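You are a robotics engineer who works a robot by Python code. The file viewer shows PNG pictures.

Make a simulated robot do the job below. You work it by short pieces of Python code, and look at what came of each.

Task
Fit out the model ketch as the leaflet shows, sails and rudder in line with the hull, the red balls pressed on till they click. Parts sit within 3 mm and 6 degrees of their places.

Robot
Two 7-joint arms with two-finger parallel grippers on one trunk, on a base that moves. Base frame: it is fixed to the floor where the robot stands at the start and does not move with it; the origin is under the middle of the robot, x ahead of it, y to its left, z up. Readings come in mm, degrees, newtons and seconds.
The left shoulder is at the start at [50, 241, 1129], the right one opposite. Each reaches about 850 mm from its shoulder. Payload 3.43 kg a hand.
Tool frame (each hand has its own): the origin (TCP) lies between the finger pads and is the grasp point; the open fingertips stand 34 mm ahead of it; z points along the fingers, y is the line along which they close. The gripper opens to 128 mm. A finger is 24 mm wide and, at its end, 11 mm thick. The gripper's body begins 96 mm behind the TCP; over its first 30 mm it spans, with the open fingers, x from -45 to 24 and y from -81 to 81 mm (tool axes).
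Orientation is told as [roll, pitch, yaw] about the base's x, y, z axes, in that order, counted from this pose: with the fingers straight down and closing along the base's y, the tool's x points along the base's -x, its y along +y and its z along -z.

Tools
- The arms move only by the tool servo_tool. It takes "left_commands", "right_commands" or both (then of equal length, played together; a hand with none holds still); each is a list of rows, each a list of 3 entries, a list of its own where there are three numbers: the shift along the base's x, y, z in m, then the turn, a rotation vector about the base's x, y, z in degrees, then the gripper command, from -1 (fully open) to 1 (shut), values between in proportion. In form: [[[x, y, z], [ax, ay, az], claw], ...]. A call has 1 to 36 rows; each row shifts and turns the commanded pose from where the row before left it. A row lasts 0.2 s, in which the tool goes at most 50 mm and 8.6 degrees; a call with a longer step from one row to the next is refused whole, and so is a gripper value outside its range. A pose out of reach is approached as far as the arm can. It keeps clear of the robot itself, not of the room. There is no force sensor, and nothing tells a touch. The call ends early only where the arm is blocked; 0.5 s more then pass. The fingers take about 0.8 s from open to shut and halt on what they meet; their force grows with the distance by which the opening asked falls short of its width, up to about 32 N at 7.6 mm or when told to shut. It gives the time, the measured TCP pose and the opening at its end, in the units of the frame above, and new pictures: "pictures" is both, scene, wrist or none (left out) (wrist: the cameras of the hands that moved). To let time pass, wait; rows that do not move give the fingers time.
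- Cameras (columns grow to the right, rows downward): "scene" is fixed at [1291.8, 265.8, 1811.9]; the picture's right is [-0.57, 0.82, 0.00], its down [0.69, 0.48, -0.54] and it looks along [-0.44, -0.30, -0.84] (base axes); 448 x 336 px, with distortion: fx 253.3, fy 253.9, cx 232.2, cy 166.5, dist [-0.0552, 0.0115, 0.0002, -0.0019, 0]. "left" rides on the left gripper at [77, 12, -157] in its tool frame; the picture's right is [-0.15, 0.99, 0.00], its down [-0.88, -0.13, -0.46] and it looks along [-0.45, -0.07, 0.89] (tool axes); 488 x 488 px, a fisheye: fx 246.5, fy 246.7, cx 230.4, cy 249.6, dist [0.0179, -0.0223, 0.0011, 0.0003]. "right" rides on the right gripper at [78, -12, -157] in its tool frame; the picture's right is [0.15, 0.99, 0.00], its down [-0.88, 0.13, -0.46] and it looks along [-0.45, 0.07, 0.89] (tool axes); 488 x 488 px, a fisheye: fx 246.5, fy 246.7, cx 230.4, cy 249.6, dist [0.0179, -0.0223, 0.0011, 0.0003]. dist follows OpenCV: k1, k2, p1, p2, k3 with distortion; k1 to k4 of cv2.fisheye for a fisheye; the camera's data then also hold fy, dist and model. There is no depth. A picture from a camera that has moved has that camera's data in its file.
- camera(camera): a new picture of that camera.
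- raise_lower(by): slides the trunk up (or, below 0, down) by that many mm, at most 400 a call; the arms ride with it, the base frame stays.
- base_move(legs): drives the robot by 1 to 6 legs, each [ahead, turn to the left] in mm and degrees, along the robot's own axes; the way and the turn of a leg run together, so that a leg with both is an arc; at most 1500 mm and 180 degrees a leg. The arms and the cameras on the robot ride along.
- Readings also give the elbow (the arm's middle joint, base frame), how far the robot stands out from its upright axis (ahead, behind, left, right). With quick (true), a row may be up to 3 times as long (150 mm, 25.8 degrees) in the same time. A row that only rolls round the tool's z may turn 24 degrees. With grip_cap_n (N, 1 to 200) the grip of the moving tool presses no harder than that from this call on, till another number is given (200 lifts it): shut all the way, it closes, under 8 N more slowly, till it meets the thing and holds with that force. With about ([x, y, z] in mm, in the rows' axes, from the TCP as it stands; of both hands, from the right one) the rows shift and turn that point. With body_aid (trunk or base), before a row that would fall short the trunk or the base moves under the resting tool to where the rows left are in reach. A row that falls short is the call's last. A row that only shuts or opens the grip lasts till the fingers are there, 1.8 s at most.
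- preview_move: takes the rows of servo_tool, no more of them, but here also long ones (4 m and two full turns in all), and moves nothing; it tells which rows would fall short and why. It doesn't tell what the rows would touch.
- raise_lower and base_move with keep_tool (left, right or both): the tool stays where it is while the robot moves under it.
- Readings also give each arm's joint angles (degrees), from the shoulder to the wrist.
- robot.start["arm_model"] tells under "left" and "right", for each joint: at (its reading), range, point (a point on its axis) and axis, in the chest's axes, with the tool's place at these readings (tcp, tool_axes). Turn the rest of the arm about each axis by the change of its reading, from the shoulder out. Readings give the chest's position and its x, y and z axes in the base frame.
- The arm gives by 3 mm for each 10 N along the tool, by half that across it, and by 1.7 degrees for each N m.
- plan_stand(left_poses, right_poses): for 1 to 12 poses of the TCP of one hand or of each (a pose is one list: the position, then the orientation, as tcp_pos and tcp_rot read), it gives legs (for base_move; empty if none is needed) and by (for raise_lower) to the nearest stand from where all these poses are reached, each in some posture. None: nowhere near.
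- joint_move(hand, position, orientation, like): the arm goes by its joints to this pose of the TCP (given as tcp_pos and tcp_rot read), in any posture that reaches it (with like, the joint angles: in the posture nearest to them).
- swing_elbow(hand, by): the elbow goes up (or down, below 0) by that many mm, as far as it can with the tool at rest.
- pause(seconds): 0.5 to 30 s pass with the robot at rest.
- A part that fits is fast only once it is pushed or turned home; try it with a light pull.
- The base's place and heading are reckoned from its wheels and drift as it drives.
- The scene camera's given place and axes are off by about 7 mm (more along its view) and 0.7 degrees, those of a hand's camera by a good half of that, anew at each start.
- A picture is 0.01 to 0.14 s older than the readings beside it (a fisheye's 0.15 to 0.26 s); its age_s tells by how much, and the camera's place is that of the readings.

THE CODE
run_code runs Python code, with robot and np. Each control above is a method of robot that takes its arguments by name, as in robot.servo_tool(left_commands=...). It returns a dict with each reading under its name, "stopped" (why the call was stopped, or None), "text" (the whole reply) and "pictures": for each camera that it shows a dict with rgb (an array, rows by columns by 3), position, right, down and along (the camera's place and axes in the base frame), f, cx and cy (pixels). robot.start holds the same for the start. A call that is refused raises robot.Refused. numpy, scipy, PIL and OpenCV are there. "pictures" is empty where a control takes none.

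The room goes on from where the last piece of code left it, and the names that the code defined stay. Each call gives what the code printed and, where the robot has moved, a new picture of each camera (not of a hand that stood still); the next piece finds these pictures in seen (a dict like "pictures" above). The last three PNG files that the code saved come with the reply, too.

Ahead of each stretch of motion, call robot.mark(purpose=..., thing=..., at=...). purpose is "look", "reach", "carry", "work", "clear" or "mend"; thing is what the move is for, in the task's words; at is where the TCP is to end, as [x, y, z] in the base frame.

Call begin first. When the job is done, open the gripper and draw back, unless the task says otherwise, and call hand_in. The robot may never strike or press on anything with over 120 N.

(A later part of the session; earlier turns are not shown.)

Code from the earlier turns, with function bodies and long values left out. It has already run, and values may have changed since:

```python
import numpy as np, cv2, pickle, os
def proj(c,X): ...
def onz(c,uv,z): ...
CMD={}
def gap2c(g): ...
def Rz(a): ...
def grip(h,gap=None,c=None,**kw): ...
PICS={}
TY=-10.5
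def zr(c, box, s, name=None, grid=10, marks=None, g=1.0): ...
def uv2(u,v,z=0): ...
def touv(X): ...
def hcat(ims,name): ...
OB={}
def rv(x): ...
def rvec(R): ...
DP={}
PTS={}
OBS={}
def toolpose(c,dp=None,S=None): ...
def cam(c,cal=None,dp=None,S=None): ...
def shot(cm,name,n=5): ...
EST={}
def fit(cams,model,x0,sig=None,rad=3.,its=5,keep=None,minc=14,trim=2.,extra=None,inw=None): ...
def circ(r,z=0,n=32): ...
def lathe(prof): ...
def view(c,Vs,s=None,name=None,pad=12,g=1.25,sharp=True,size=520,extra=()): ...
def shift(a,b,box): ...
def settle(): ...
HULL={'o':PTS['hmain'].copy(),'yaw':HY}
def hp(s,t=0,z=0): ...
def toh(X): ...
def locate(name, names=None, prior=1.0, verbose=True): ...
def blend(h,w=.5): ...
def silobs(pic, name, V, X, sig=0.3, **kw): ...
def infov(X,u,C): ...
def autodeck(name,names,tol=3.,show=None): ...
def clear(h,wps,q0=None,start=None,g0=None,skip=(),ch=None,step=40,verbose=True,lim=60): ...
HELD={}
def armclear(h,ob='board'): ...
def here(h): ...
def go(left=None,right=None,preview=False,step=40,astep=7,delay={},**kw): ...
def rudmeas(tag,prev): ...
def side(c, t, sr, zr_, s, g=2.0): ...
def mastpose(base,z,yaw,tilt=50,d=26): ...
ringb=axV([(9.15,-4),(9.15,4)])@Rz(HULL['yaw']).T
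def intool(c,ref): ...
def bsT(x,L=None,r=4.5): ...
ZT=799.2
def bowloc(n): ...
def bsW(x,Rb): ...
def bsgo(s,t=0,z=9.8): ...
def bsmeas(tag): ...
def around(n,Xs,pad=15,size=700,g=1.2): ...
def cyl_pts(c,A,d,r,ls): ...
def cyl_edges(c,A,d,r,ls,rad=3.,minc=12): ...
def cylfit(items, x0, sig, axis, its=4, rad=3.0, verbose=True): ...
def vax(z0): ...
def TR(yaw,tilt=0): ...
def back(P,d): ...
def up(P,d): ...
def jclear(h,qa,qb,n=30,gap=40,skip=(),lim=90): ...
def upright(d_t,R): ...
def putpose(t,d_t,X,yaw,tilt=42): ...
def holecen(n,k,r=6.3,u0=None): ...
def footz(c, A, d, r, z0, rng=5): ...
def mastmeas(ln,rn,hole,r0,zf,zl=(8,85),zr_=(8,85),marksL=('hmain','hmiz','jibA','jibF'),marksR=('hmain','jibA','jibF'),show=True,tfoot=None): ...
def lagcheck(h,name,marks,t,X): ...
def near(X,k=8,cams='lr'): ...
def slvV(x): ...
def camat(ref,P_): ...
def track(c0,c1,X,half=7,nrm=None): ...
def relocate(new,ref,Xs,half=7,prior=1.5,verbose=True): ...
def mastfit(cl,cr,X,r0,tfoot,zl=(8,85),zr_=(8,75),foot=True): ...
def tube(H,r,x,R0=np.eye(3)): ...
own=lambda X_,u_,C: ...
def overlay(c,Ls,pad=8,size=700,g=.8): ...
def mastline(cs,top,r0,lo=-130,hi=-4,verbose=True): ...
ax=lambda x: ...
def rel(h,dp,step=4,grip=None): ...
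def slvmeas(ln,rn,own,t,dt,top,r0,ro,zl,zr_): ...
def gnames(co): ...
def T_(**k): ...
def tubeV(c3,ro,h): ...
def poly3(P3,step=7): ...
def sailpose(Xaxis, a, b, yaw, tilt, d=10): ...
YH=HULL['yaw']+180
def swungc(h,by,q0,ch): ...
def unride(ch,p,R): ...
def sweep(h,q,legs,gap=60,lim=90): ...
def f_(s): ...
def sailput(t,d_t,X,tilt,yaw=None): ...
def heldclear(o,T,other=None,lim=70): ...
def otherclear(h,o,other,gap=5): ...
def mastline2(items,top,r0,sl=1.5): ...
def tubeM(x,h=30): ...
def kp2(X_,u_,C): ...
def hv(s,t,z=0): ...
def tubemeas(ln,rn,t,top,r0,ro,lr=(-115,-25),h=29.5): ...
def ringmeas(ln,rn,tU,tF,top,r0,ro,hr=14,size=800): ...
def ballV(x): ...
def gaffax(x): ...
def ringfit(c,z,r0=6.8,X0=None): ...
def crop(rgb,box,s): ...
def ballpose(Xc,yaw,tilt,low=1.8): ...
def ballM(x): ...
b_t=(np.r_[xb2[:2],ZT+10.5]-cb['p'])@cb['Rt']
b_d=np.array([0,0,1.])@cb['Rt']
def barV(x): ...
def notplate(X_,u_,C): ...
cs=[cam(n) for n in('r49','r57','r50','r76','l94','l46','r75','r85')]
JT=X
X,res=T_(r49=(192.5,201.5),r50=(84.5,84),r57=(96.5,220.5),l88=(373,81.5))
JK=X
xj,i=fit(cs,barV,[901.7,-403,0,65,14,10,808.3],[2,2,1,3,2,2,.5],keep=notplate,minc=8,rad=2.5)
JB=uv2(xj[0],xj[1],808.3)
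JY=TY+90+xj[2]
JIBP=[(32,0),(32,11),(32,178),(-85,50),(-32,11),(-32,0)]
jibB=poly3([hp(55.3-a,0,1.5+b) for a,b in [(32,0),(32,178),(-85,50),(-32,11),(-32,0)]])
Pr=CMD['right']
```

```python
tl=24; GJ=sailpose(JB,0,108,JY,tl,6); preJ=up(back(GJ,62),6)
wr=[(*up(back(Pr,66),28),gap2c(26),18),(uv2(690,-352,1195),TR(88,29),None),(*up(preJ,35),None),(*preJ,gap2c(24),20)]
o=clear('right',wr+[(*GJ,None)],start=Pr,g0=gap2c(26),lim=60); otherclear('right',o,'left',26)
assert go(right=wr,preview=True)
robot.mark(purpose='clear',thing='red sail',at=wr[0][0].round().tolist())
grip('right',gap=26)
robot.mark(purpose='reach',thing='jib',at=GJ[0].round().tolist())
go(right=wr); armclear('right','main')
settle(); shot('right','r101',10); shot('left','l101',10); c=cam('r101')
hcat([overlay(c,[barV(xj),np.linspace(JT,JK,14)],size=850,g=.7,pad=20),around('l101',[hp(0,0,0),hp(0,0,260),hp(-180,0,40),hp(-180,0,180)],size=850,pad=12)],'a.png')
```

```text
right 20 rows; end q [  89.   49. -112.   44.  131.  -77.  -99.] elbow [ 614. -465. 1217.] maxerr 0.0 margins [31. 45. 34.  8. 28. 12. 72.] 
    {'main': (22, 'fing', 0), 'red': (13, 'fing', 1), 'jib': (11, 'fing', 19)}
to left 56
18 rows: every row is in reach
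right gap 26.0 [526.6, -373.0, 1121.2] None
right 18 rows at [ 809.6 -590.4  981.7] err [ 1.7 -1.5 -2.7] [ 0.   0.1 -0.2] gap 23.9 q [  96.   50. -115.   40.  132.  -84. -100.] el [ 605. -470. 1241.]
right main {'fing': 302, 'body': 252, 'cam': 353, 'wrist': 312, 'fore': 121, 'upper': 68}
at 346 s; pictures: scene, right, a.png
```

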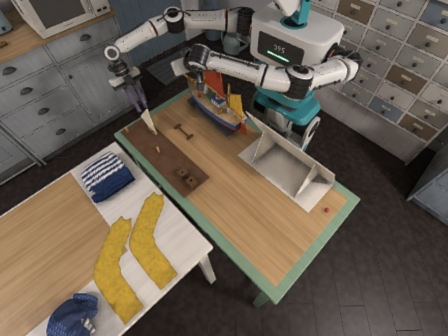

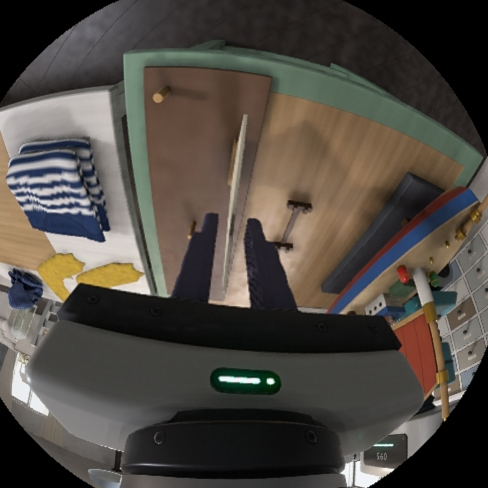

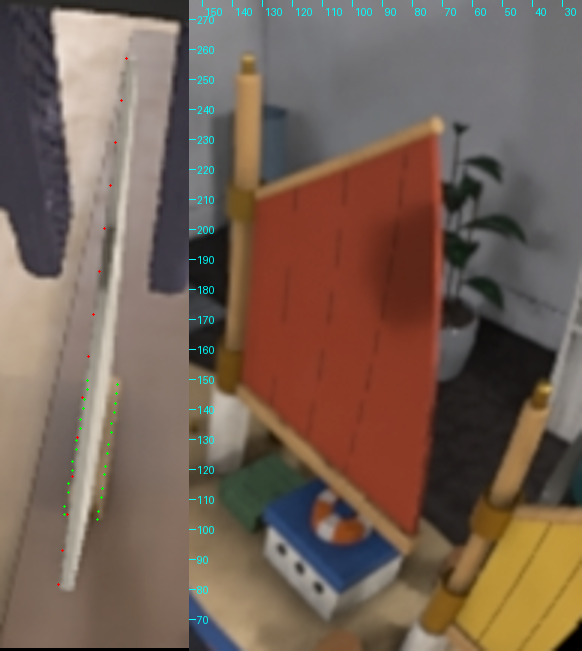

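```python
def luffax(x):
    a=uv2(x[0],-487.4,858.8); b=uv2(x[1],-370.9,986.8); dd=(b-a)/np.linalg.norm(b-a); return a,dd,x[2]
xl_=cylfit([(c,np.r_[np.linspace(4,30,10),np.linspace(100,168,20)])],[902,902.5,2],[2,2,.4],luffax,rad=2.5); print(xl_.round(2))
xj2,i=fit([c],lambda x:barV([x[0],x[1],xj[2],66,14,9.5,808.3]),xj[:2],[2,2],keep=lambda X_,u_,C:(u_[:,0]<proj(c,JB)[0]-3)&notplate(X_,u_,C),minc=8,rad=2.5); print(xj2.round(2),i['mad'],i['n'])
hcat([overlay(c,[barV([*xj2,xj[2],66,14,9.5,808.3]),cyl_pts(c,*luffax(xl_),np.linspace(0,172,30))[0]],size=1100,g=.7,pad=10)],'a.png')
```

```text
r101 55 of 60 side+ -0.04 side- 0.02 mad 0.32
[903.42 901.63   2.13]
[ 902.79 -400.33] 0.12 60
at 346 s; pictures: a.png
```

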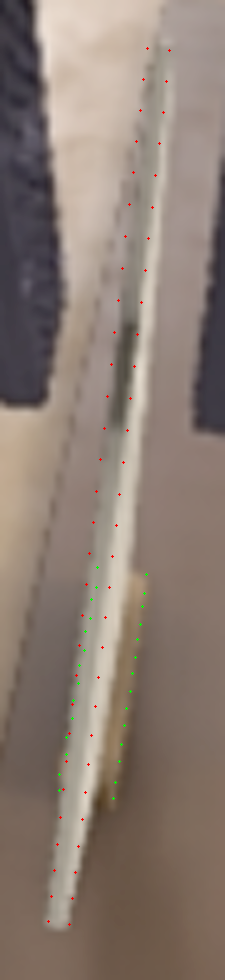

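```python
JB=uv2(902.6,-403.5,808.3); JY=TY+90.2; GJ=sailpose(JB,0,108,JY,24,6)
EST['right']=toolpose(PICS['r101']); blend('right',.5)
go(right=[(*GJ,gap2c(18),14)]); armclear('right','main')
settle(); shot('right','r102',12); c=cam('r102')
xl_=cylfit([(c,np.r_[np.linspace(4,30,10),np.linspace(55,85,10)])],[903,902,2.1],[2,1,.2],luffax,rad=2.5); print(xl_.round(2),'in tool',[((luffax(xl_)[0]+luffax(xl_)[1]*l-c['p'])@c['Rt']).round(1) for l in(10,85)])
hcat([overlay(c,[barV([902.6,-403.5,0,66,14,9.5,808.3]),cyl_pts(c,*luffax(xl_),np.linspace(0,172,30))[0]],size=1100,g=.7,pad=16)],'a.png')
```

```text
right 6 rows at [ 813.9 -564.4  921.4] err [ 0.4 -0.8 -0.4] [ 0.3 -0.1  0.1] gap 19.0 q [  89.   48. -115.   42.  134.  -76. -101.] el [ 614. -461. 1216.]
right main {'fing': 298, 'body': 244, 'cam': 341, 'wrist': 301, 'fore': 105, 'upper': 55}
   r102 28 of 40 side+ -0.02 side- -0.08 mad 0.19
[902.03 902.33   2.32] in tool [array([90.5,  1.1, 19.7]), array([ 21.7,   0.7, -10.1])]
at 348 s; pictures: scene, right, a.png
```

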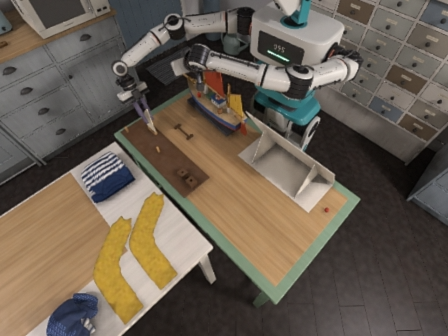

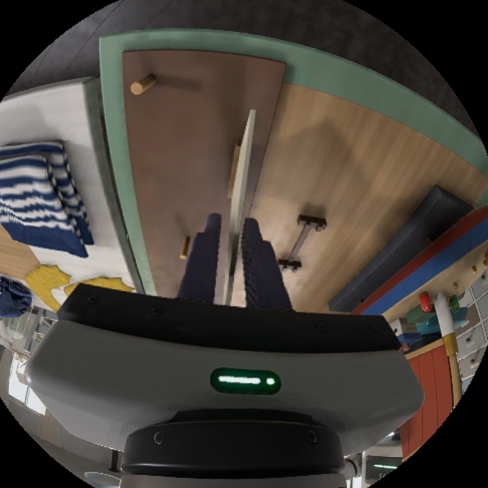

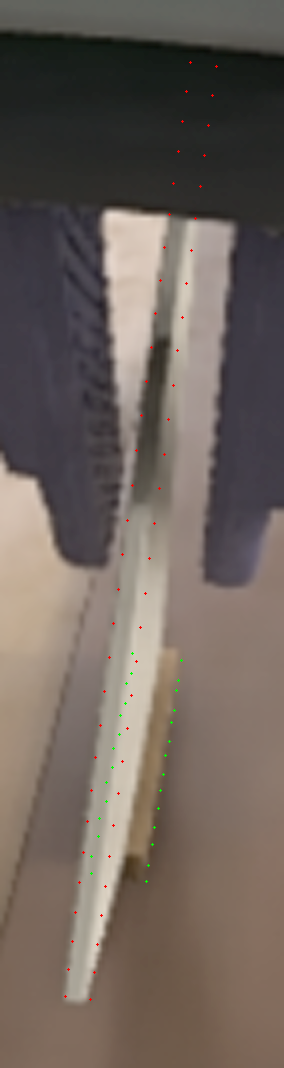

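```python
grip('right',c=1); HELD['right']=4
settle(); shot('right','r103',12); c=cam('r103'); Gc=here('right')
robot.mark(purpose='carry',thing='jib',at=sailpose(hp(55.3,0,1.5),0,108,YH,24,6)[0].round().tolist())
go(right=[(*up(Gc,18),None,5),(Gc[0]+uv2(-30,0,28)-uv2(0,0,0),Gc[1],None,12)])
settle(); shot('right','r104',12)
hcat([zr(PICS[n],(200,100,280,215),8,g=1.5) for n in('r103','r104')],'a.png')
```

```text
right gap 3.1 [809.3, -568.7, 920.1] None
right 8 rows at [ 785.4 -557.   950.9] err [1.4 1.2 1.1] [0.2 0.1 0. ] gap 3.2 q [  97.   57. -117.   58.  130.  -74.  -94.] el [ 578. -499. 1242.]
at 352 s; pictures: scene, right, a.png
```

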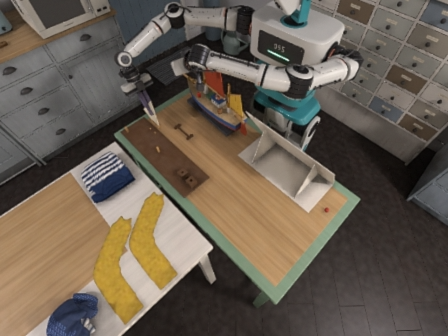

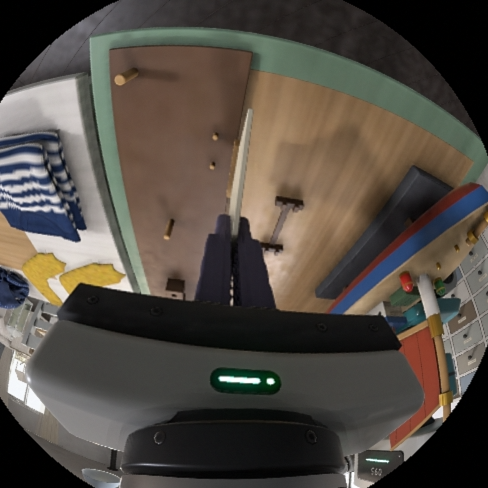

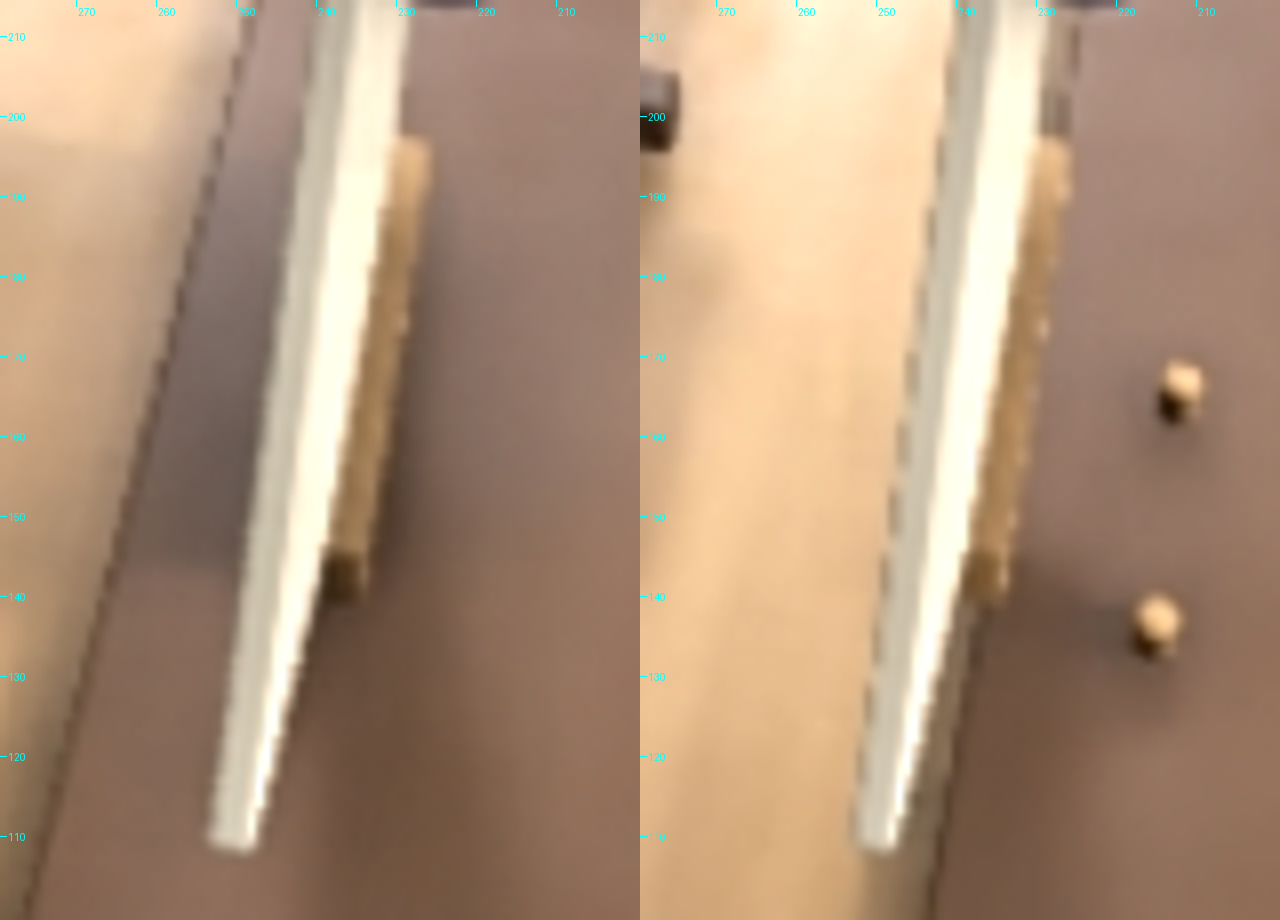

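```python
c3,c4=cam('r103'),cam('r104')
Fs=[onz(c3,(139,88),836),onz(c3,(125,51),808),onz(c3,(286,63),806),onz(c3,(311,222),810),onz(c3,(289,264),810),onz(c3,(100,37),799),onz(c3,(184,255),836)]
print([touv(X).round().tolist() for X in Fs]); DP['r103']=np.zeros(6)
c4=relocate('r104','r103',Fs,half=6)
def pinV(x): return lathe([(x[3],0),(x[3],x[2])])+[x[0],x[1],808.3]
PJ=[]
for u in((215,135.5),(212.2,165)):
    X=onz(c4,u,812); x,i=fit([c4],pinV,[X[0],X[1],7,3],[2,2,1.5,.3],minc=10,rad=2); print(touv(np.r_[x[:2],0]).round(2),x[2:].round(2),i['mad']); PJ.append(x)
    xt,i=fit([c4],lambda y:circ(y[2])+[y[0],y[1],815.3],[x[0],x[1],3],[2,2,.3],minc=20,rad=2); print('  top',touv(np.r_[xt[:2],0]).round(2),xt[2].round(2),i['mad'])
hcat([overlay(c4,[pinV(PJ[0]),pinV(PJ[1])],size=800,pad=6,g=.7),overlay(c3,[barV([902.6,-403.5,0,66,14,9.5,808.3]),pinV(PJ[0]),pinV(PJ[1])],size=800,pad=6,g=.7)],'a.png')
```

```text
[[996.0, -493.0, 836.0], [1020.0, -524.0, 808.0], [877.0, -523.0, 806.0], [794.0, -343.0, 810.0], [794.0, -247.0, 810.0], [1052.0, -542.0, 799.0], [955.0, -272.0, 836.0]]
r104 track res [[0.38, 0.0], [-0.19, -0.11], [-0.22, -0.09], [-0.01, 0.1], [-0.19, 0.06], [-0.0, -0.08], [0.15, 0.16]] q [0.07, 0.09, 0.11, 0.19, 0.15, 0.15, 0.12] dp [-0.59 -1.   -0.49  0.05 -0.02 -0.03]
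[ 902.01 -425.1     0.  ] [7.6  2.81] 0.14
  top [ 902.21 -424.75    0.  ] 2.76 0.14
[ 901.95 -385.18    0.  ] [7.47 2.87] 0.13
  top [ 902.23 -384.61    0.  ] 2.72 0.15
at 352 s; pictures: a.png
```

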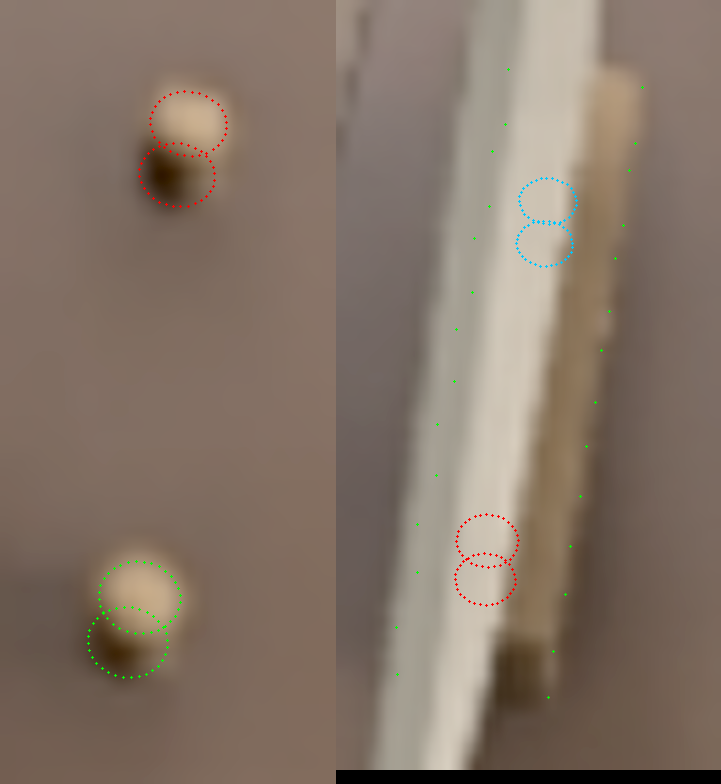

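```python
Pm=uv2(902.1,-404.9,808.3); j_t=(Pm-c3['p'])@c3['Rt']; j_d=np.array([0,0,1.])@c3['Rt']; j_a=(Rz(TY+90)@[1,0,0])@c3['Rt']; print(j_t,j_d,j_a)
j_t[1]=0.25*j_t[1]; j_d[1]=0; j_d/=np.linalg.norm(j_d)
jT=(poly3([Pm+Rz(TY+90)@[a,0,b] for a,b in [(36,0),(34,178),(-83,50),(-33,11),(-33,0)]])-c3['p'])@c3['Rt']; OB.pop('jib',None)
JP=hp(55.25,-.17,1.5); HJ=sailput(j_t,j_d,JP+[0,0,24],24)
wr=[(*sailput(j_t,j_d,uv2(780,-425,935),24),None),(*sailput(j_t,j_d,uv2(650,-405,968),24),None),(*up(HJ,22),None,25),(*HJ,None,10)]
o2=clear('right',wr,lim=70); heldclear(o2,jT,'left'); otherclear('right',o2,'left')
# left camera comes nearer to the fore deck
OLJ=(uv2(742,-262,1075),TR(-104,50)); wl=[(*OLJ,None)]
o4=clear('left',wl,lim=90); cc=camat('l101',OLJ); v=touv(cc['position'])-touv(JP); print(proj(cc,JP).round(),np.degrees(np.arctan2(-v[1],-v[0])).round(),np.linalg.norm(v).round(),np.degrees(np.arctan2(v[2],np.hypot(*v[:2]))).round())
v=touv(cam('l101')['position'])-touv(JP); print(proj(cam('l101'),JP).round(),np.degrees(np.arctan2(-v[1],-v[0])).round(),np.linalg.norm(v).round(),np.degrees(np.arctan2(v[2],np.hypot(*v[:2]))).round())
print(go(right=wr,preview=True))
```

```text
[ 44.02   0.21 102.89] [-0.41  0.   -0.91] [-0.91 -0.    0.41]
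right 13 rows; end q [ 119.  117. -104.  128.  111.  -98.  -64.] elbow [ 297. -555. 1166.] maxerr 0.0 margins [44. 30. 29. 16. 36. 13. 81.] 
    {'main': (32, 'fing', 11), 'slvMain': (54, 'fing', 12), 'red': (23, 'fing', 12)}
held {'deck': 23, 'lanterns': 36, 'bowsprit': 16, 'main': 19, 'slvMain': 8, 'red': 9}
to left 134
left 4 rows; end q [ 93.  -8. -95.  63. 133. -49. -53.] elbow [ 648.  179. 1243.] maxerr 0.0 margins [ 69.  15.  52.  59.  27.  57. 119.] 
    {'red': (84, 'body', 3)}
[156. 182.] -126.0 422.0 30.0
[158. 138.] -126.0 509.0 40.0
13 rows: every row is in reach
True
at 352 s; pictures: scene
```

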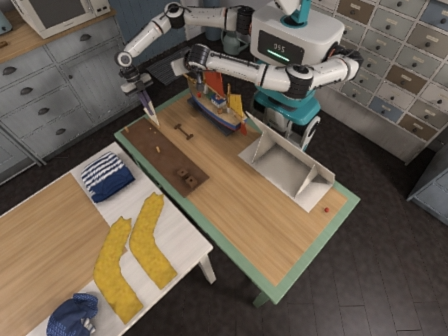

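```python
HJ1=sailput(j_t,j_d,JP+hv(4,30,28),24)
wr=[(*sailput(j_t,j_d,uv2(780,-425,935),24),None),(*sailput(j_t,j_d,uv2(665,-405,955),24),None),(*HJ1,None,18)]
o2=clear('right',wr,lim=70); heldclear(o2,jT,'left')
go(right=wr)
settle(); shot('right','r105',12); shot('left','l105',12)
hcat([zr(PICS['r105'],(205,60,320,215),6,g=1.3),around('l105',[hp(0,0,0),hp(120,0,0),hp(55,30,60)],size=850,pad=10)],'a.png')
```

```text
right 11 rows; end q [ 123.  112. -108.  123.  110.  -97.  -64.] elbow [ 327. -563. 1172.] maxerr 0.0 margins [45. 35. 29. 21. 36. 18. 81.] 
    {'main': (41, 'fing', 10), 'slvMain': (62, 'fing', 10), 'red': (32, 'fing', 10)}
held {'deck': 27, 'lanterns': 21, 'bowsprit': 37, 'main': 39, 'slvMain': 28, 'red': 34}
right 11 rows at [ 529.6 -500.9 1044. ] err [ 0.9  1.3 -0.6] [-0.1  0.2 -0. ] gap 3.2 q [ 122.  111. -108.  123.  110.  -97.  -64.] el [ 321. -559. 1172.]
at 355 s; pictures: scene, right, a.png
```

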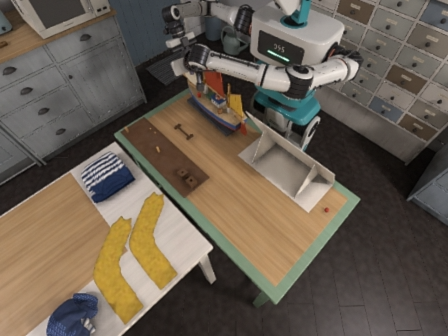

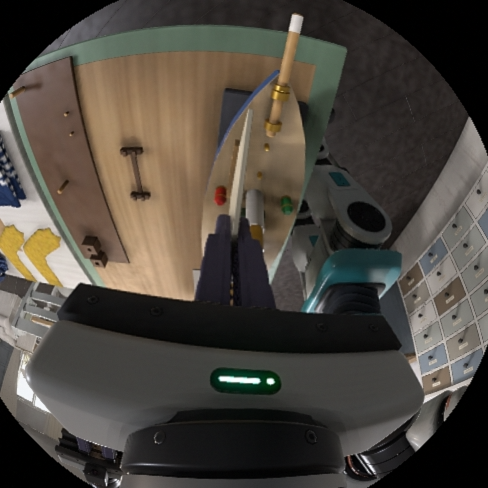

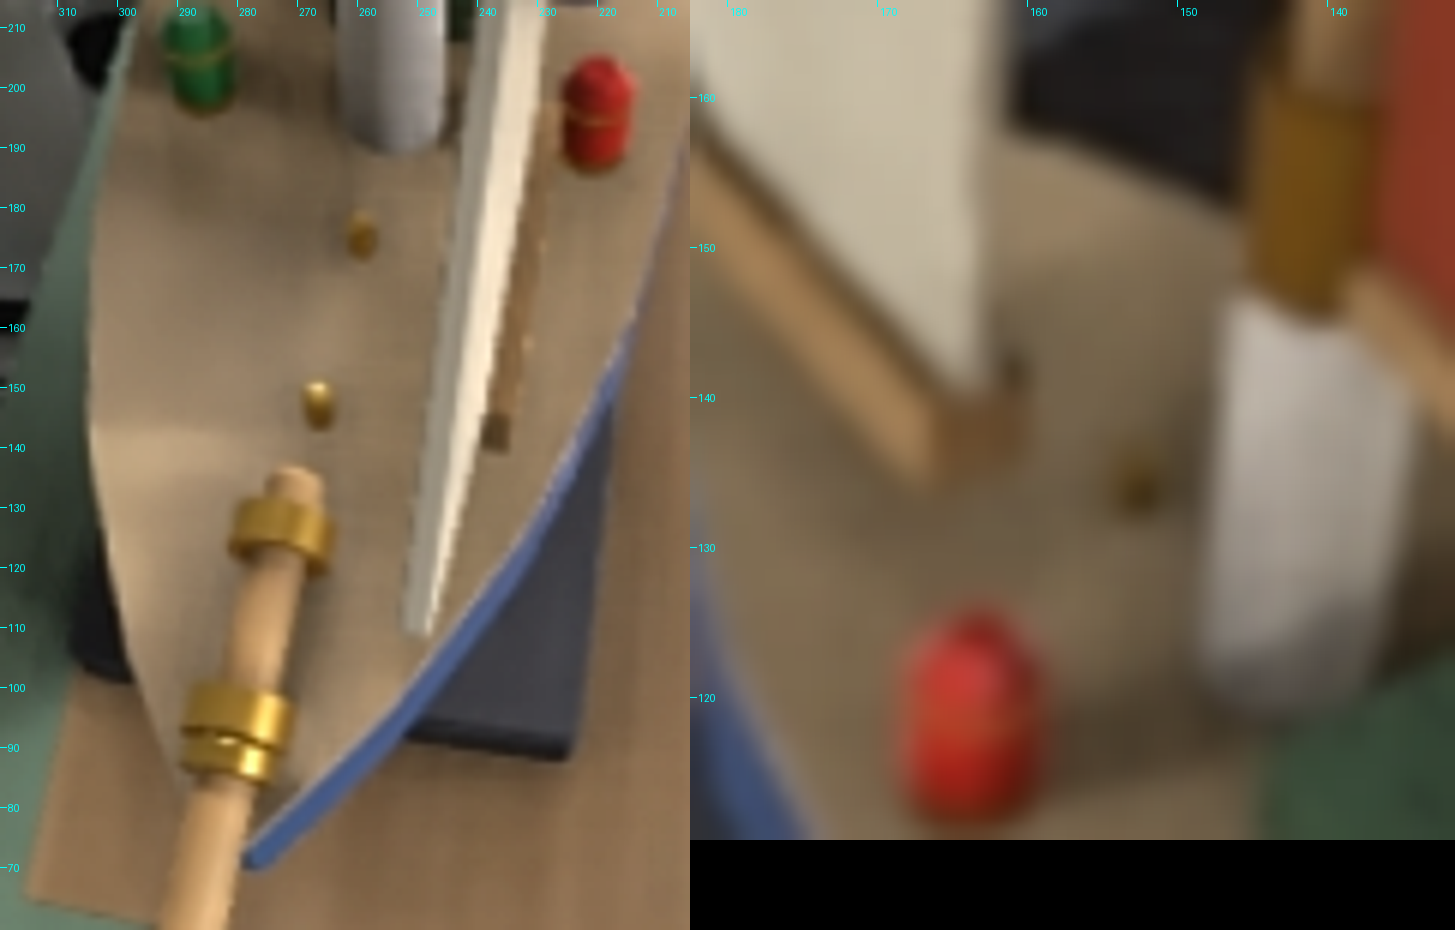

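```python
print('in hand',shift(PICS['r104'],PICS['r105'],(244,106,256,122)))
n='r105'
def locbow(n,pins=('jibA','jibF')):
    print(autodeck(n,list(pins),tol=4))
    for k in('rgA',): silobs(n,k,ringb,PTS[k],rad=3,keep=infov)
    locate(n,prior=1.5,verbose=False)
    autodeck(n,list(pins),tol=1.5)
    for k in('rgA',): silobs(n,k,ringb,PTS[k],.4,rad=2,keep=infov)
    locate(n,prior=1.5); c=cam(n); print({b:(proj(c,PTS[b])-v[0]).round(2).tolist() for (a,b),v in OBS.items() if a==n}); return c
c=locbow(n)
def pinD(x,k): return lathe([(x[3],0),(x[3],x[2])])+[x[0],x[1],hp(0,0,1.5)[2]]
for k in('jibA','jibF'):
    x,i=fit([c],lambda x:pinD(x,k),[*PTS[k][:2],7.5,3],[2,2,.3,.3],minc=10,rad=2); print(k,toh(np.r_[x[:2],0]).round(2)[:2],x[2:].round(2),round(i['mad'],2))
hcat([overlay(c,[pinD([*PTS[k][:2],7.5,2.9],k) for k in('jibA','jibF')],size=800,pad=6,g=.7)],'a.png')
print('holes at',toh(c['p']+c['Rt']@j_t).round(2))
```

```text
in hand [-0.65 -1.33]
{'jibA': [-0.0, -1.0], 'jibF': [-0.2, -1.1]}
r105 3 pts rms 0.15 dp [-0.08  0.82  0.74  0.03  0.01 -0.02] vs cmd [1.03 1.72 0.21]
{'jibA': [-0.09, 0.04], 'jibF': [0.08, 0.15], 'rgA': [0.05, -0.29]}
jibA [36.2   0.33] [7.35 2.65] 0.29
jibF [75.38 -0.25] [7.54 2.94] 0.17
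holes at [57.35 30.04 29.71]
at 355 s; pictures: a.png
```

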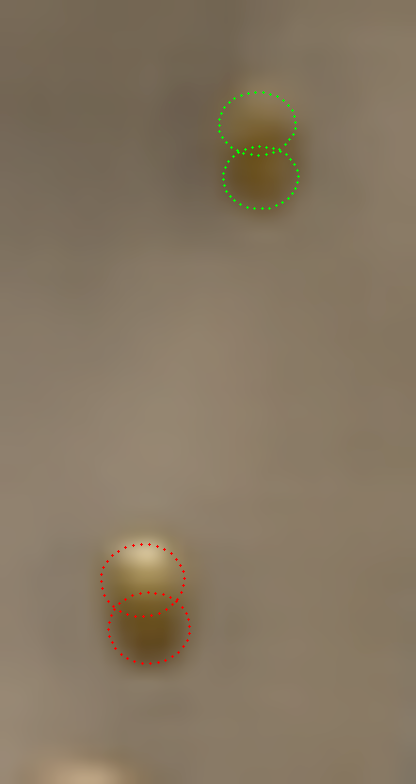

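```python
EST['right']=(c['p'],c['Rt']); blend('right',.6)
go(right=[(*sailput(j_t,j_d,JP+hv(0,0,20),24),None,14),(*sailput(j_t,j_d,JP+hv(0,0,10.8),24),None,5)])
settle(); shot('right','r106',12); shot('left','l106',14)
FJ=[hp(0,43,15),hp(0,-43,15),hp(142,0,12),hp(240,0,10),hp(105.4,0,12),uv2(794,-343,810),uv2(902.1,-425,812)]
c=relocate('r106','r105',FJ,half=7)
print('holes at',(toh(c['p']+c['Rt']@j_t)-toh(JP)).round(2),'vs cmd',(c['p']-CMD['right'][0]).round(2),'yaw',rvec(c['Rt']@CMD['right'][1].T).round(2))
hcat([zr(PICS['r106'],(185,60,300,215),6,g=1.3),around('l106',[hp(0,0,0),hp(120,0,0),hp(55,0,40)],size=850,pad=8)],'a.png')
```

```text
right 6 rows at [ 499.1 -491.2 1027.5] err [-1.3 -0.   0.1] [ 0.   0.1 -0. ] gap 3.2 q [ 122.  119. -108.  129.  108.  -98.  -65.] el [ 290. -549. 1158.]
code138:7: RuntimeWarning: invalid value encountered in divide
  def res(s): I=S(im,U1+s); return (I-I.mean())/I.std()-I0n
Traceback (most recent call last):
  File "code229", line 5, in <module>
    c=relocate('r106','r105',FJ,half=7)
  File "code138", line 11, in relocate
    c0=cam(ref); DP[new]=DP[ref].copy() if ref in DP else np.zeros(6); c=PICS[new]; Xs=np.array(Xs); o=[track(c0,cam(new),X,half) for X in Xs]
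                                                                                                        ~~~~~^^^^^^^^^^^^^^^^^^^^
  File "code138", line 9, in track
    r=least_squares(res,np.array(best[1:],float)+.01,diff_step=None,x_scale=1,jac='3-point'); return proj(c1,X)+r.x,float(np.sqrt(np.mean(r.fun**2)))
ValueError: Residuals are not finite in the initial point.
at 357 s; pictures: scene, right
```

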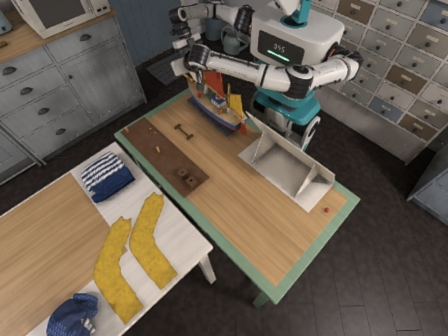

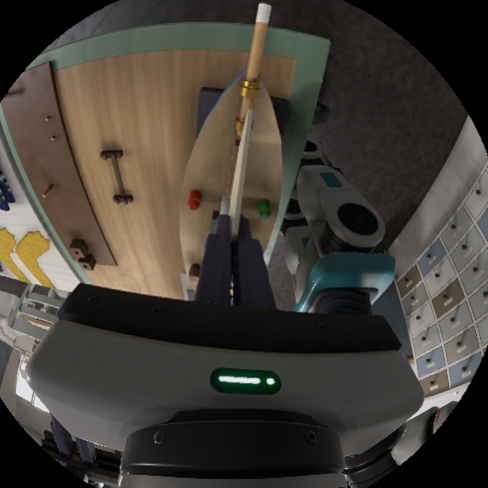

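```python
c5=cam('r105')
def lanV(x): return lathe([(x[0],0),(x[0],3),(x[1],4),(x[1],x[2]),(x[3],x[4])])
LAN={}
for k,t_ in(('lanPs',43),('lanSs',-43)):
    X=hp(0,t_,1.5); x,i=fit([c5],lambda x:lanV(x[2:])+X+[x[0],x[1],0],[0,0,6.5,7,17,2.5,25],[2,2,.5,.5,2,1,1],minc=10,rad=2.5); print(k,x.round(2),round(i['mad'],2))
    PTS[k]=X+[x[0],x[1],10]; LAN[k]=lanV(x[2:])-[0,0,10]
def colV(x): return (lathe([(x[0],-4),(x[0],4),(x[1],4),(x[1],4+x[2])])[:,[2,0,1]])@Rz(HULL['yaw']).T
X=hp(140.4,0,9.8); x,i=fit([c5],lambda x:colV(x[2:])+X+hv(x[0],x[1]),[0,0,8,7,4],[1,1,.5,.5,1],minc=14,rad=2.5,keep=lambda X_,u_,C:np.abs(u_[:,0]-proj(c5,X)[0])>5.5); print(x.round(2),round(i['mad'],2))
hcat([view(c5,[LAN[k]+PTS[k]],size=300) for k in LAN]+[view(c5,[colV(x[2:])+X+hv(x[0],x[1])],size=300)],'b.png')
def locjib(n):
    DP[n]=DP['r105'].copy(); c=cam(n)
    for rep in range(2):
        for k in LAN: silobs(n,k,LAN[k],PTS[k],.12,rad=2.5 if rep==0 else 1.8,minc=10)
        for k,X in(('bsF',hp(142,0,12)),('crad',uv2(794,-343,810)),('rpin',uv2(902.1,-425,812)),('wood',onz(c5,(314,65),799.2))):
            PTS[k]=X; u,q_=track(c5,cam(n),X,7 if k!='bsF' else 11); OBS[(n,k)]=(u,.15+q_)
        locate(n,prior=1.5,verbose=rep==1)
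    c=cam(n); print({b:(proj(c,PTS[b])-v[0]).round(2).tolist() for (a,b),v in OBS.items() if a==n})
    print('holes at',(toh(c['p']+c['Rt']@j_t)-toh(JP)).round(2),'vs cmd',(c['p']-CMD['right'][0]).round(2),'rot',rvec(c['Rt']@CMD['right'][1].T).round(2)); return c
c=locjib('r106')
hcat([zr(PICS['r106'],(185,60,300,215),6,g=1.3),around('l106',[hp(0,0,0),hp(120,0,0),hp(55,0,40)],size=850,pad=8)],'a.png')
```

```text
lanPs [ 0.23 -1.58  6.88  7.05 18.83  3.92 26.17] 0.23
lanSs [-0.68 -1.6   6.95  7.18 19.42  4.8  25.74] 0.17
[-0.51 -1.4   7.47  6.59  4.26] 0.15
r106 6 pts rms 0.14 dp [ 1.02  0.19  1.02  0.1   0.02 -0.06] vs cmd [-0.28 -0.18  1.29]
{'lanPs': [-0.18, -0.14], 'lanSs': [0.07, 0.11], 'bsF': [0.27, 0.04], 'crad': [0.11, 0.2], 'rpin': [0.15, 0.1], 'wood': [-0.09, -0.02]}
holes at [ 0.21 -0.59 12.09] vs cmd [-0.28 -0.18  1.29] rot [ 0.06  0.17 -0.03]
at 357 s; pictures: b.png, a.png
```

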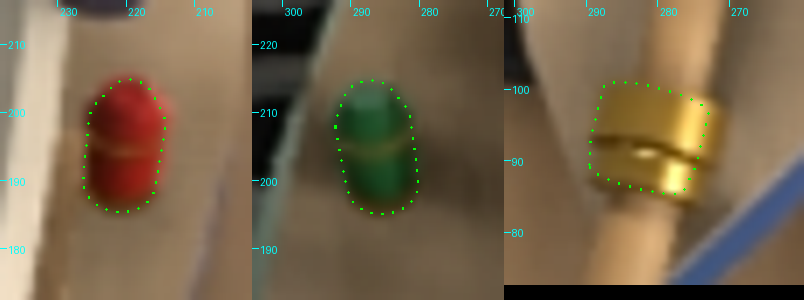

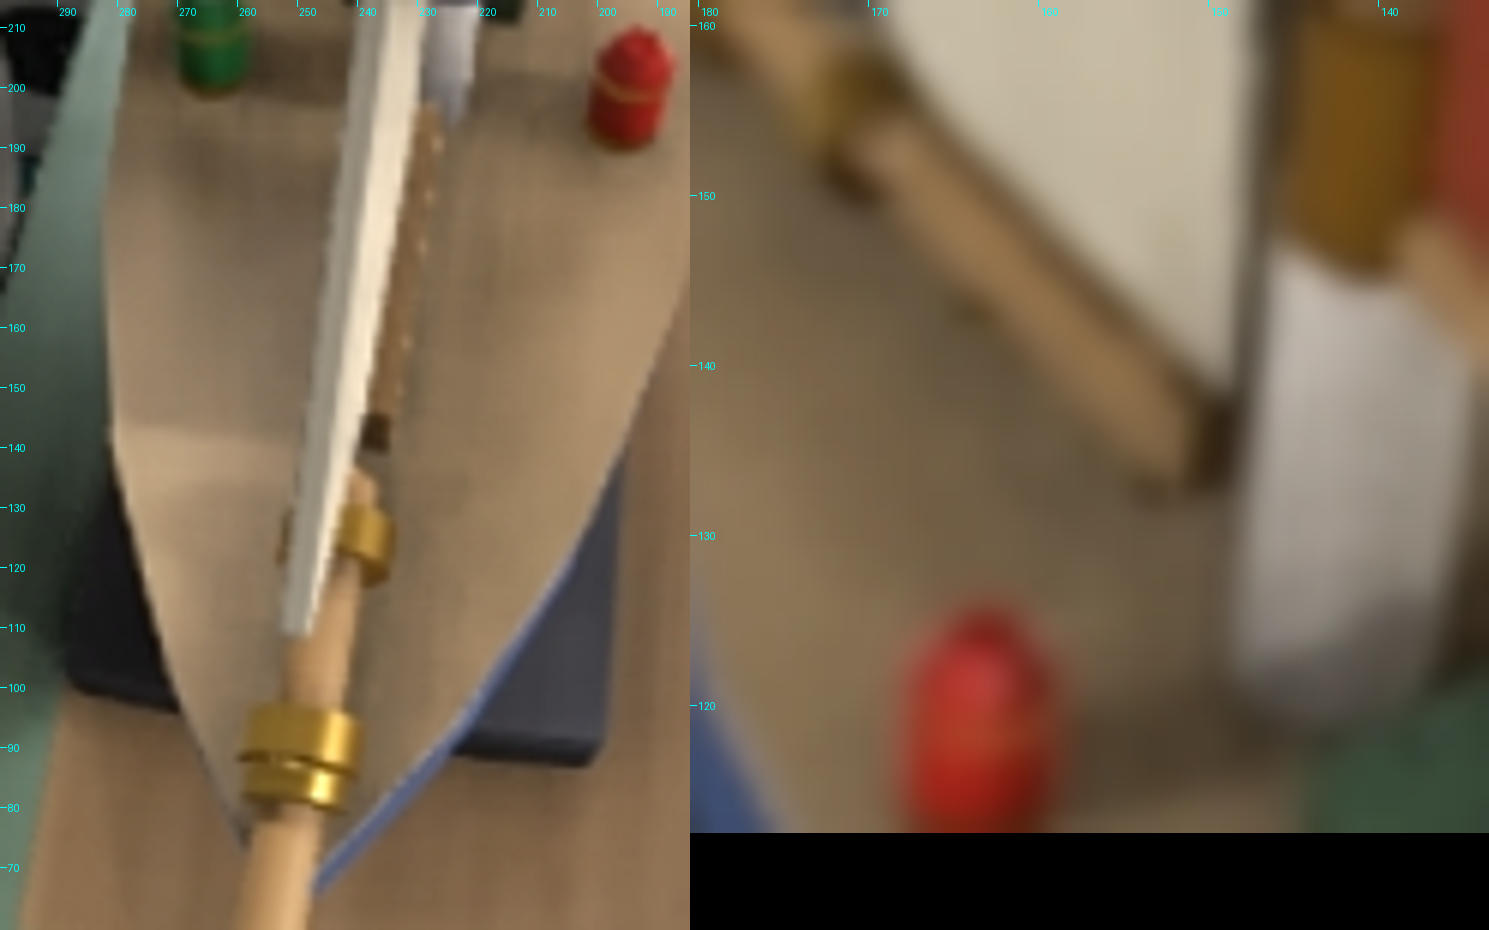

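```python
EST['right']=(c['p'],c['Rt']); blend('right',.65)
go(right=[(*sailput(j_t,j_d,JP+hv(0,0,9.5),24),None,2),(*sailput(j_t,j_d,JP+hv(0,0,4),24),None,1.8)])
settle(); shot('right','r107',12); c=locjib('r107')
print('in hand',shift(PICS['r106'],PICS['r107'],(238,150,250,200)))
hcat([zr(PICS[n],(215,85,275,205),7,g=1.3) for n in('r106','r107')],'a.png')
```

```text
right 6 rows at [ 499.9 -491.5 1020.8] err [-0.5 -0.3  0.2] [-0.3 -0.1  0. ] gap 3.2 q [ 121.  119. -109.  129.  106.  -97.  -66.] el [ 290. -548. 1154.]
r107 6 pts rms 0.15 dp [ 0.27  0.3  -0.03  0.05  0.04 -0.11] vs cmd [-0.09 -0.21  0.06]
{'lanPs': [-0.16, -0.02], 'lanSs': [0.03, -0.02], 'bsF': [0.4, 0.15], 'crad': [0.08, 0.18], 'rpin': [0.18, -0.04], 'wood': [-0.03, -0.03]}
holes at [0.58 0.21 4.06] vs cmd [-0.09 -0.21  0.06] rot [-0.21 -0.08 -0.02]
in hand [-0.1   2.79]
at 359 s; pictures: scene, right, a.png
```

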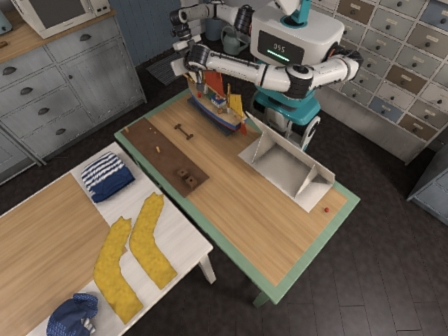

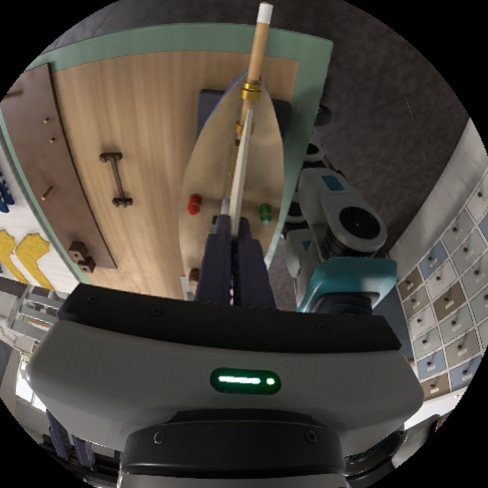

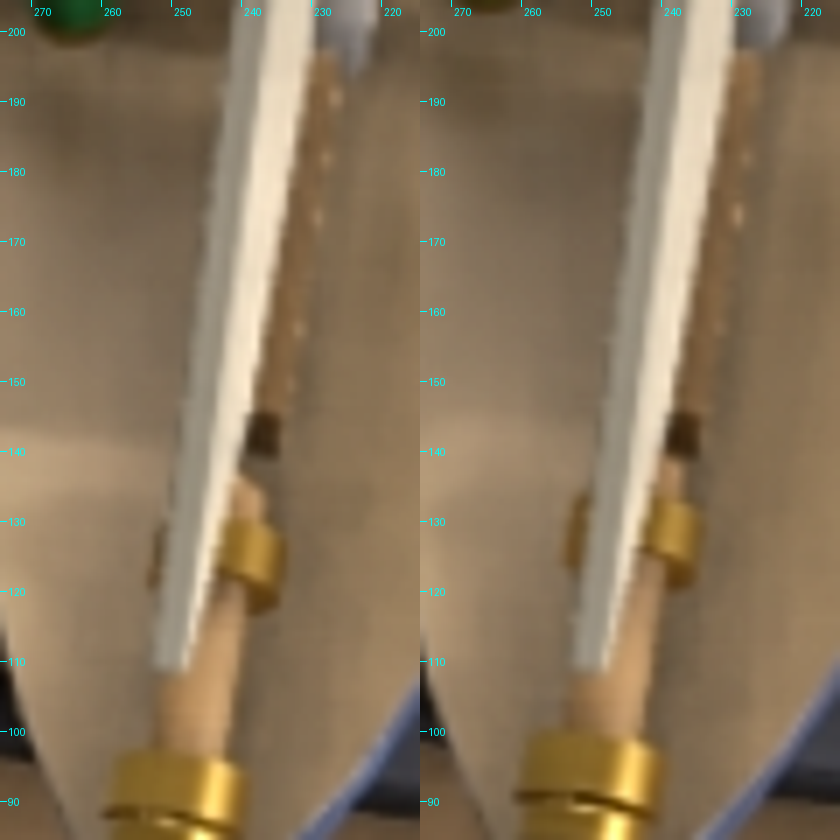

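```python
EST['right']=CMD['right']
go(right=[(*sailput(j_t,j_d,JP+hv(-.2,0,-1),24),None,2.5)])
settle(); shot('right','r108',12); shot('left','l108',14); c=locjib('r108')
hcat([zr(PICS['r108'],(215,85,275,205),7,g=1.3),around('l108',[hp(0,0,0),hp(120,0,0),hp(55,0,40)],size=850,pad=8)],'a.png')
```

```text
right 4 rows at [ 500.8 -492.3 1018.8] err [ 0.4 -1.3  3.2] [-0.1 -0.2  0. ] gap 3.2 q [ 121.  119. -109.  129.  106.  -96.  -66.] el [ 285. -546. 1157.]
r108 6 pts rms 0.16 dp [ 0.05  0.52  0.44  0.06 -0.03 -0.04] vs cmd [-0.09 -0.78  2.75]
{'lanPs': [-0.15, -0.06], 'lanSs': [0.04, -0.0], 'bsF': [0.42, 0.1], 'crad': [0.14, 0.17], 'rpin': [0.01, 0.22], 'wood': [0.02, 0.03]}
holes at [0.56 0.4  1.75] vs cmd [-0.09 -0.78  2.75] rot [-0.02 -0.15  0.03]
at 361 s; pictures: scene, a.png
```

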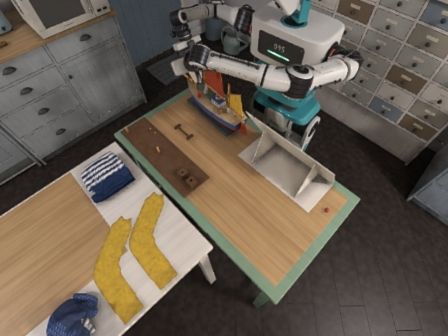

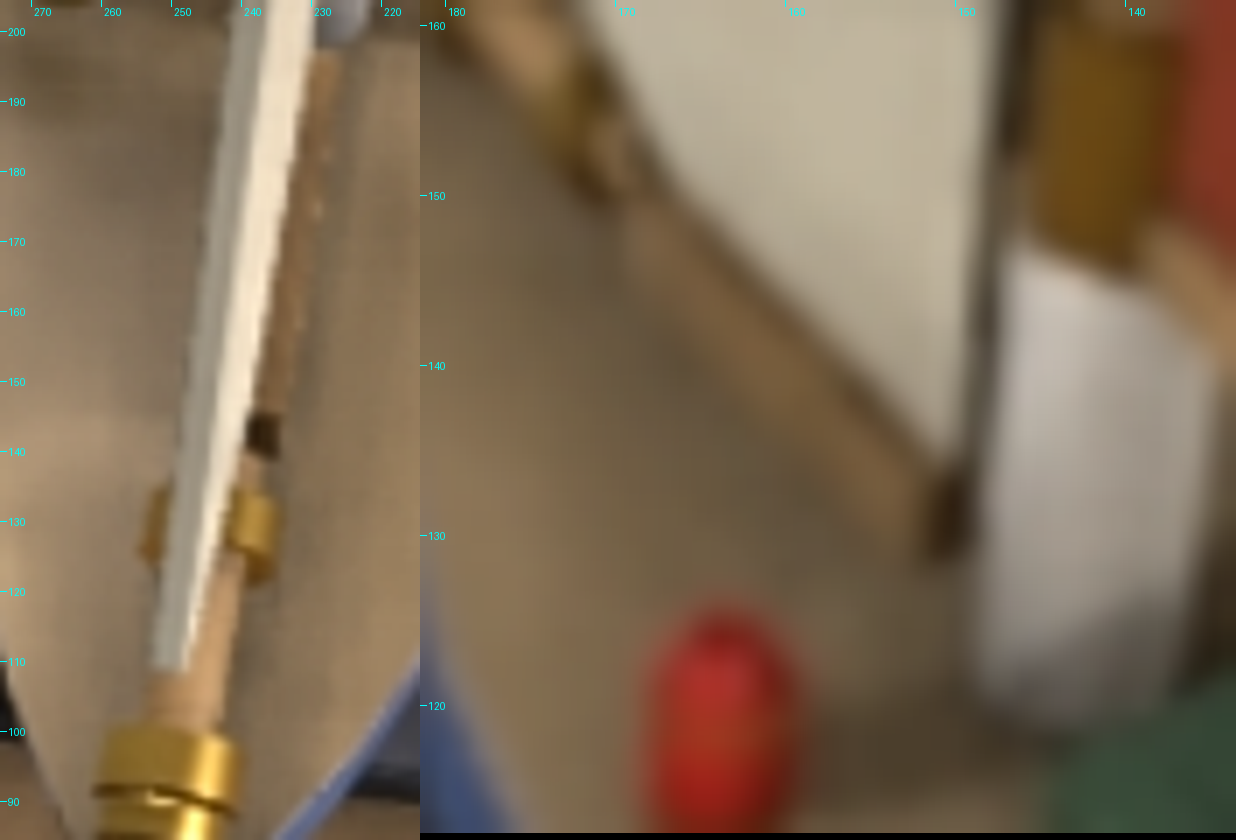

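```python
OB['jib']=jibB; OB['miz']=np.array([hp(-180-z*k,0,z) for z in range(0,175,4) for k in(0,.03)])
Pr=CMD['right']; HELD['right']=None
ORZ=(uv2(762,-235,1068),TR(100,58))
wr=[(*back(Pr,72),gap2c(26),18),(uv2(700,-400,1110),TR(92,40),None),(*ORZ,gap2c(60))]
o=clear('right',wr,start=Pr,g0=gap2c(26),lim=70); qR=o[-1][0]
cc=camat('r108',ORZ); X=hp(-184,0,178); v=touv(cc['position'])-touv(X); print(proj(cc,X).round(),proj(cc,X+[0,0,30]).round(),np.degrees(np.arctan2(-v[1],-v[0])).round(),np.linalg.norm(v).round(),np.degrees(np.arctan2(v[2],np.hypot(*v[:2]))).round())
for hd in(-125,-145):
    HB=putpose(b_t,b_d,hp(-184,0,173+14+10.5),hd,18); wl=[(*up(HB,40),None),(*HB,None,12)]
    o4=clear('left',wl+[(*up(HB,-25),None)],lim=80); go(left=wl,right=wr,preview=True)
B2C=uv2(640,479,ZT+10.5)
for hd,tl in[(-60,48),(-45,48),(-70,42)]:
    G2b=ballpose(B2C,hd,tl,low=2.2); hi2=up(back(G2b,40),60); print(hd,tl,((B2C-G2b[0])@G2b[1]).round(1))
    w=[(*up(HB,60),gap2c(40)),(uv2(740,100,1160),TR(-115,30),None),(uv2(740,450,1120),TR(-80,42),None),(uv2(660,520,980),TR(hd,tl),None),(*hi2,None),(*G2b,None)]
    o5=clear('left',w,q0=o4[-1][0],start=HB,lim=90)
    t2=(B2C-G2b[0])@G2b[1]; d2=np.array([0,0,1.])@G2b[1]
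    for h2 in(-100,-112):
        HM=putpose(t2,d2,hp(-8,0,253+14+10.5),h2,tl)
        o6=clear('left',[(*up(G2b,150),None),(uv2(740,450,1130),TR(-80,42),None),(uv2(720,0,1230),TR(h2,tl),None),(*up(HM,25),None),(*up(HM,-25),None)],q0=o5[-1][0],start=G2b,lim=70)
```

```text
right 13 rows; end q [  98.   72. -106.   92.  151.  -73.  -90.] elbow [ 519. -538. 1240.] maxerr 0.0 margins [49. 28. 39. 16. 13. 10. 82.] 
    {'main': (39, 'fing', 0), 'slvMain': (45, 'fing', 0), 'red': (30, 'fing', 0), 'jib': (12, 'fing', 4)}
[336. 278.] [333. 300.] 129.0 336.0 1.0
left 11 rows; end q [118.  -3. -97.  95. 128. -66. -39.] elbow [ 616.  209. 1370.] maxerr 0.0 margins [ 48.  18.  50.  49.  27.  42. 123.] 
    {'miz': (7, 'fing', 10), 'yel': (32, 'fing', 10), 'red': (32, 'fing', 10)}
hands apart (123, 0, 'fing', 12)
13 rows: every row is in reach
left 13 rows; end q [112.  -6. -94.  88. 128. -76. -60.] elbow [ 626.  192. 1345.] maxerr 0.0 margins [ 53.  17.  53.  56.  27.  33. 111.] 
    {'miz': (6, 'fing', 12), 'yel': (28, 'fing', 12), 'red': (30, 'fing', 12)}
hands apart (120, 0, 'body', 12)
13 rows: every row is in reach
-60 48 [ 6.1 -0.  28.1]
left 28 rows; end q [  29.   79.  -74.   63.  161.  -62. -124.] elbow [ 356.  523. 1166.] maxerr 0.0 margins [53. 17. 31. 50.  2. 22. 48.] 
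    {'board': (41, 'fing', 6), 'miz': (15, 'fing', 0), 'yel': (47, 'fing', 0), 'red': (35, 'fing', 0)}
left 31 rows; end q [ 91. -13. -76.  90.  92. -55.  -1.] elbow [ 643.  155. 1241.] maxerr 0.0 margins [75.  9. 71. 43.  4.  8. 50.] 
    {'board': (27, 'fing', 6), 'main': (8, 'fing', 29), 'red': (25, 'fing', 30), 'jib': (50, 'fing', 30)}
left 31 rows; end q [ 90. -15. -75.  80. 106. -60. -24.] elbow [ 640.  143. 1236.] maxerr 0.0 margins [76.  7. 72. 50.  4.  8. 50.] 
    {'board': (27, 'fing', 6), 'main': (6, 'fing', 29), 'red': (24, 'fing', 30), 'jib': (49, 'fing', 30)}
-45 48 [ 6.1 -0.  28.1]
left 28 rows; end q [  87.   94. -133.   86.  161.  -40. -111.] elbow [ 308.  529. 1216.] maxerr 27.4 margins [53. 17. 12. 50.  3. 20. 60.] 
    {'board': (37, 'body', 27), 'miz': (16, 'fing', 0), 'yel': (48, 'fing', 0), 'red': (35, 'fing', 0)}
left 32 rows; end q [117. -14. -91.  85. 124. -42. -10.] elbow [ 609.  147. 1365.] maxerr 0.0 margins [50.  9. 20. 45. 11. 16. 68.] 
    {'board': (11, 'fing', 6), 'main': (7, 'fing', 31), 'red': (48, 'fing', 31)}
left 32 rows; end q [111. -17. -87.  75. 131. -52. -31.] elbow [ 619.  136. 1335.] maxerr 0.0 margins [55.  6. 20. 45. 11. 16. 68.] 
    {'board': (11, 'fing', 6), 'main': (6, 'fing', 31), 'red': (47, 'fing', 31)}
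-70 42 [ 6.1  0.  28.1]
left 27 rows; end q [  64.   77. -111.   62.  159.  -63. -126.] elbow [ 390.  523. 1185.] maxerr 0.0 margins [53. 17. 33. 50.  5. 20. 46.] 
    {'board': (42, 'fing', 6), 'miz': (16, 'fing', 0), 'yel': (48, 'fing', 0), 'red': (35, 'fing', 0)}
left 31 rows; end q [114. -15. -91.  85. 119. -43.  -9.] elbow [ 617.  144. 1347.] maxerr 0.0 margins [53.  8. 40. 44. 10. 17. 50.] 
    {'board': (28, 'fing', 6), 'main': (8, 'fing', 29), 'red': (24, 'fing', 30), 'jib': (51, 'fing', 30)}
left 31 rows; end q [108. -17. -89.  76. 128. -52. -30.] elbow [ 623.  134. 1322.] maxerr 0.0 margins [58.  6. 40. 49. 10. 17. 50.] 
    {'board': (28, 'fing', 6), 'main': (6, 'fing', 29), 'red': (23, 'fing', 30), 'jib': (50, 'fing', 30)}
at 361 s; pictures: scene
```

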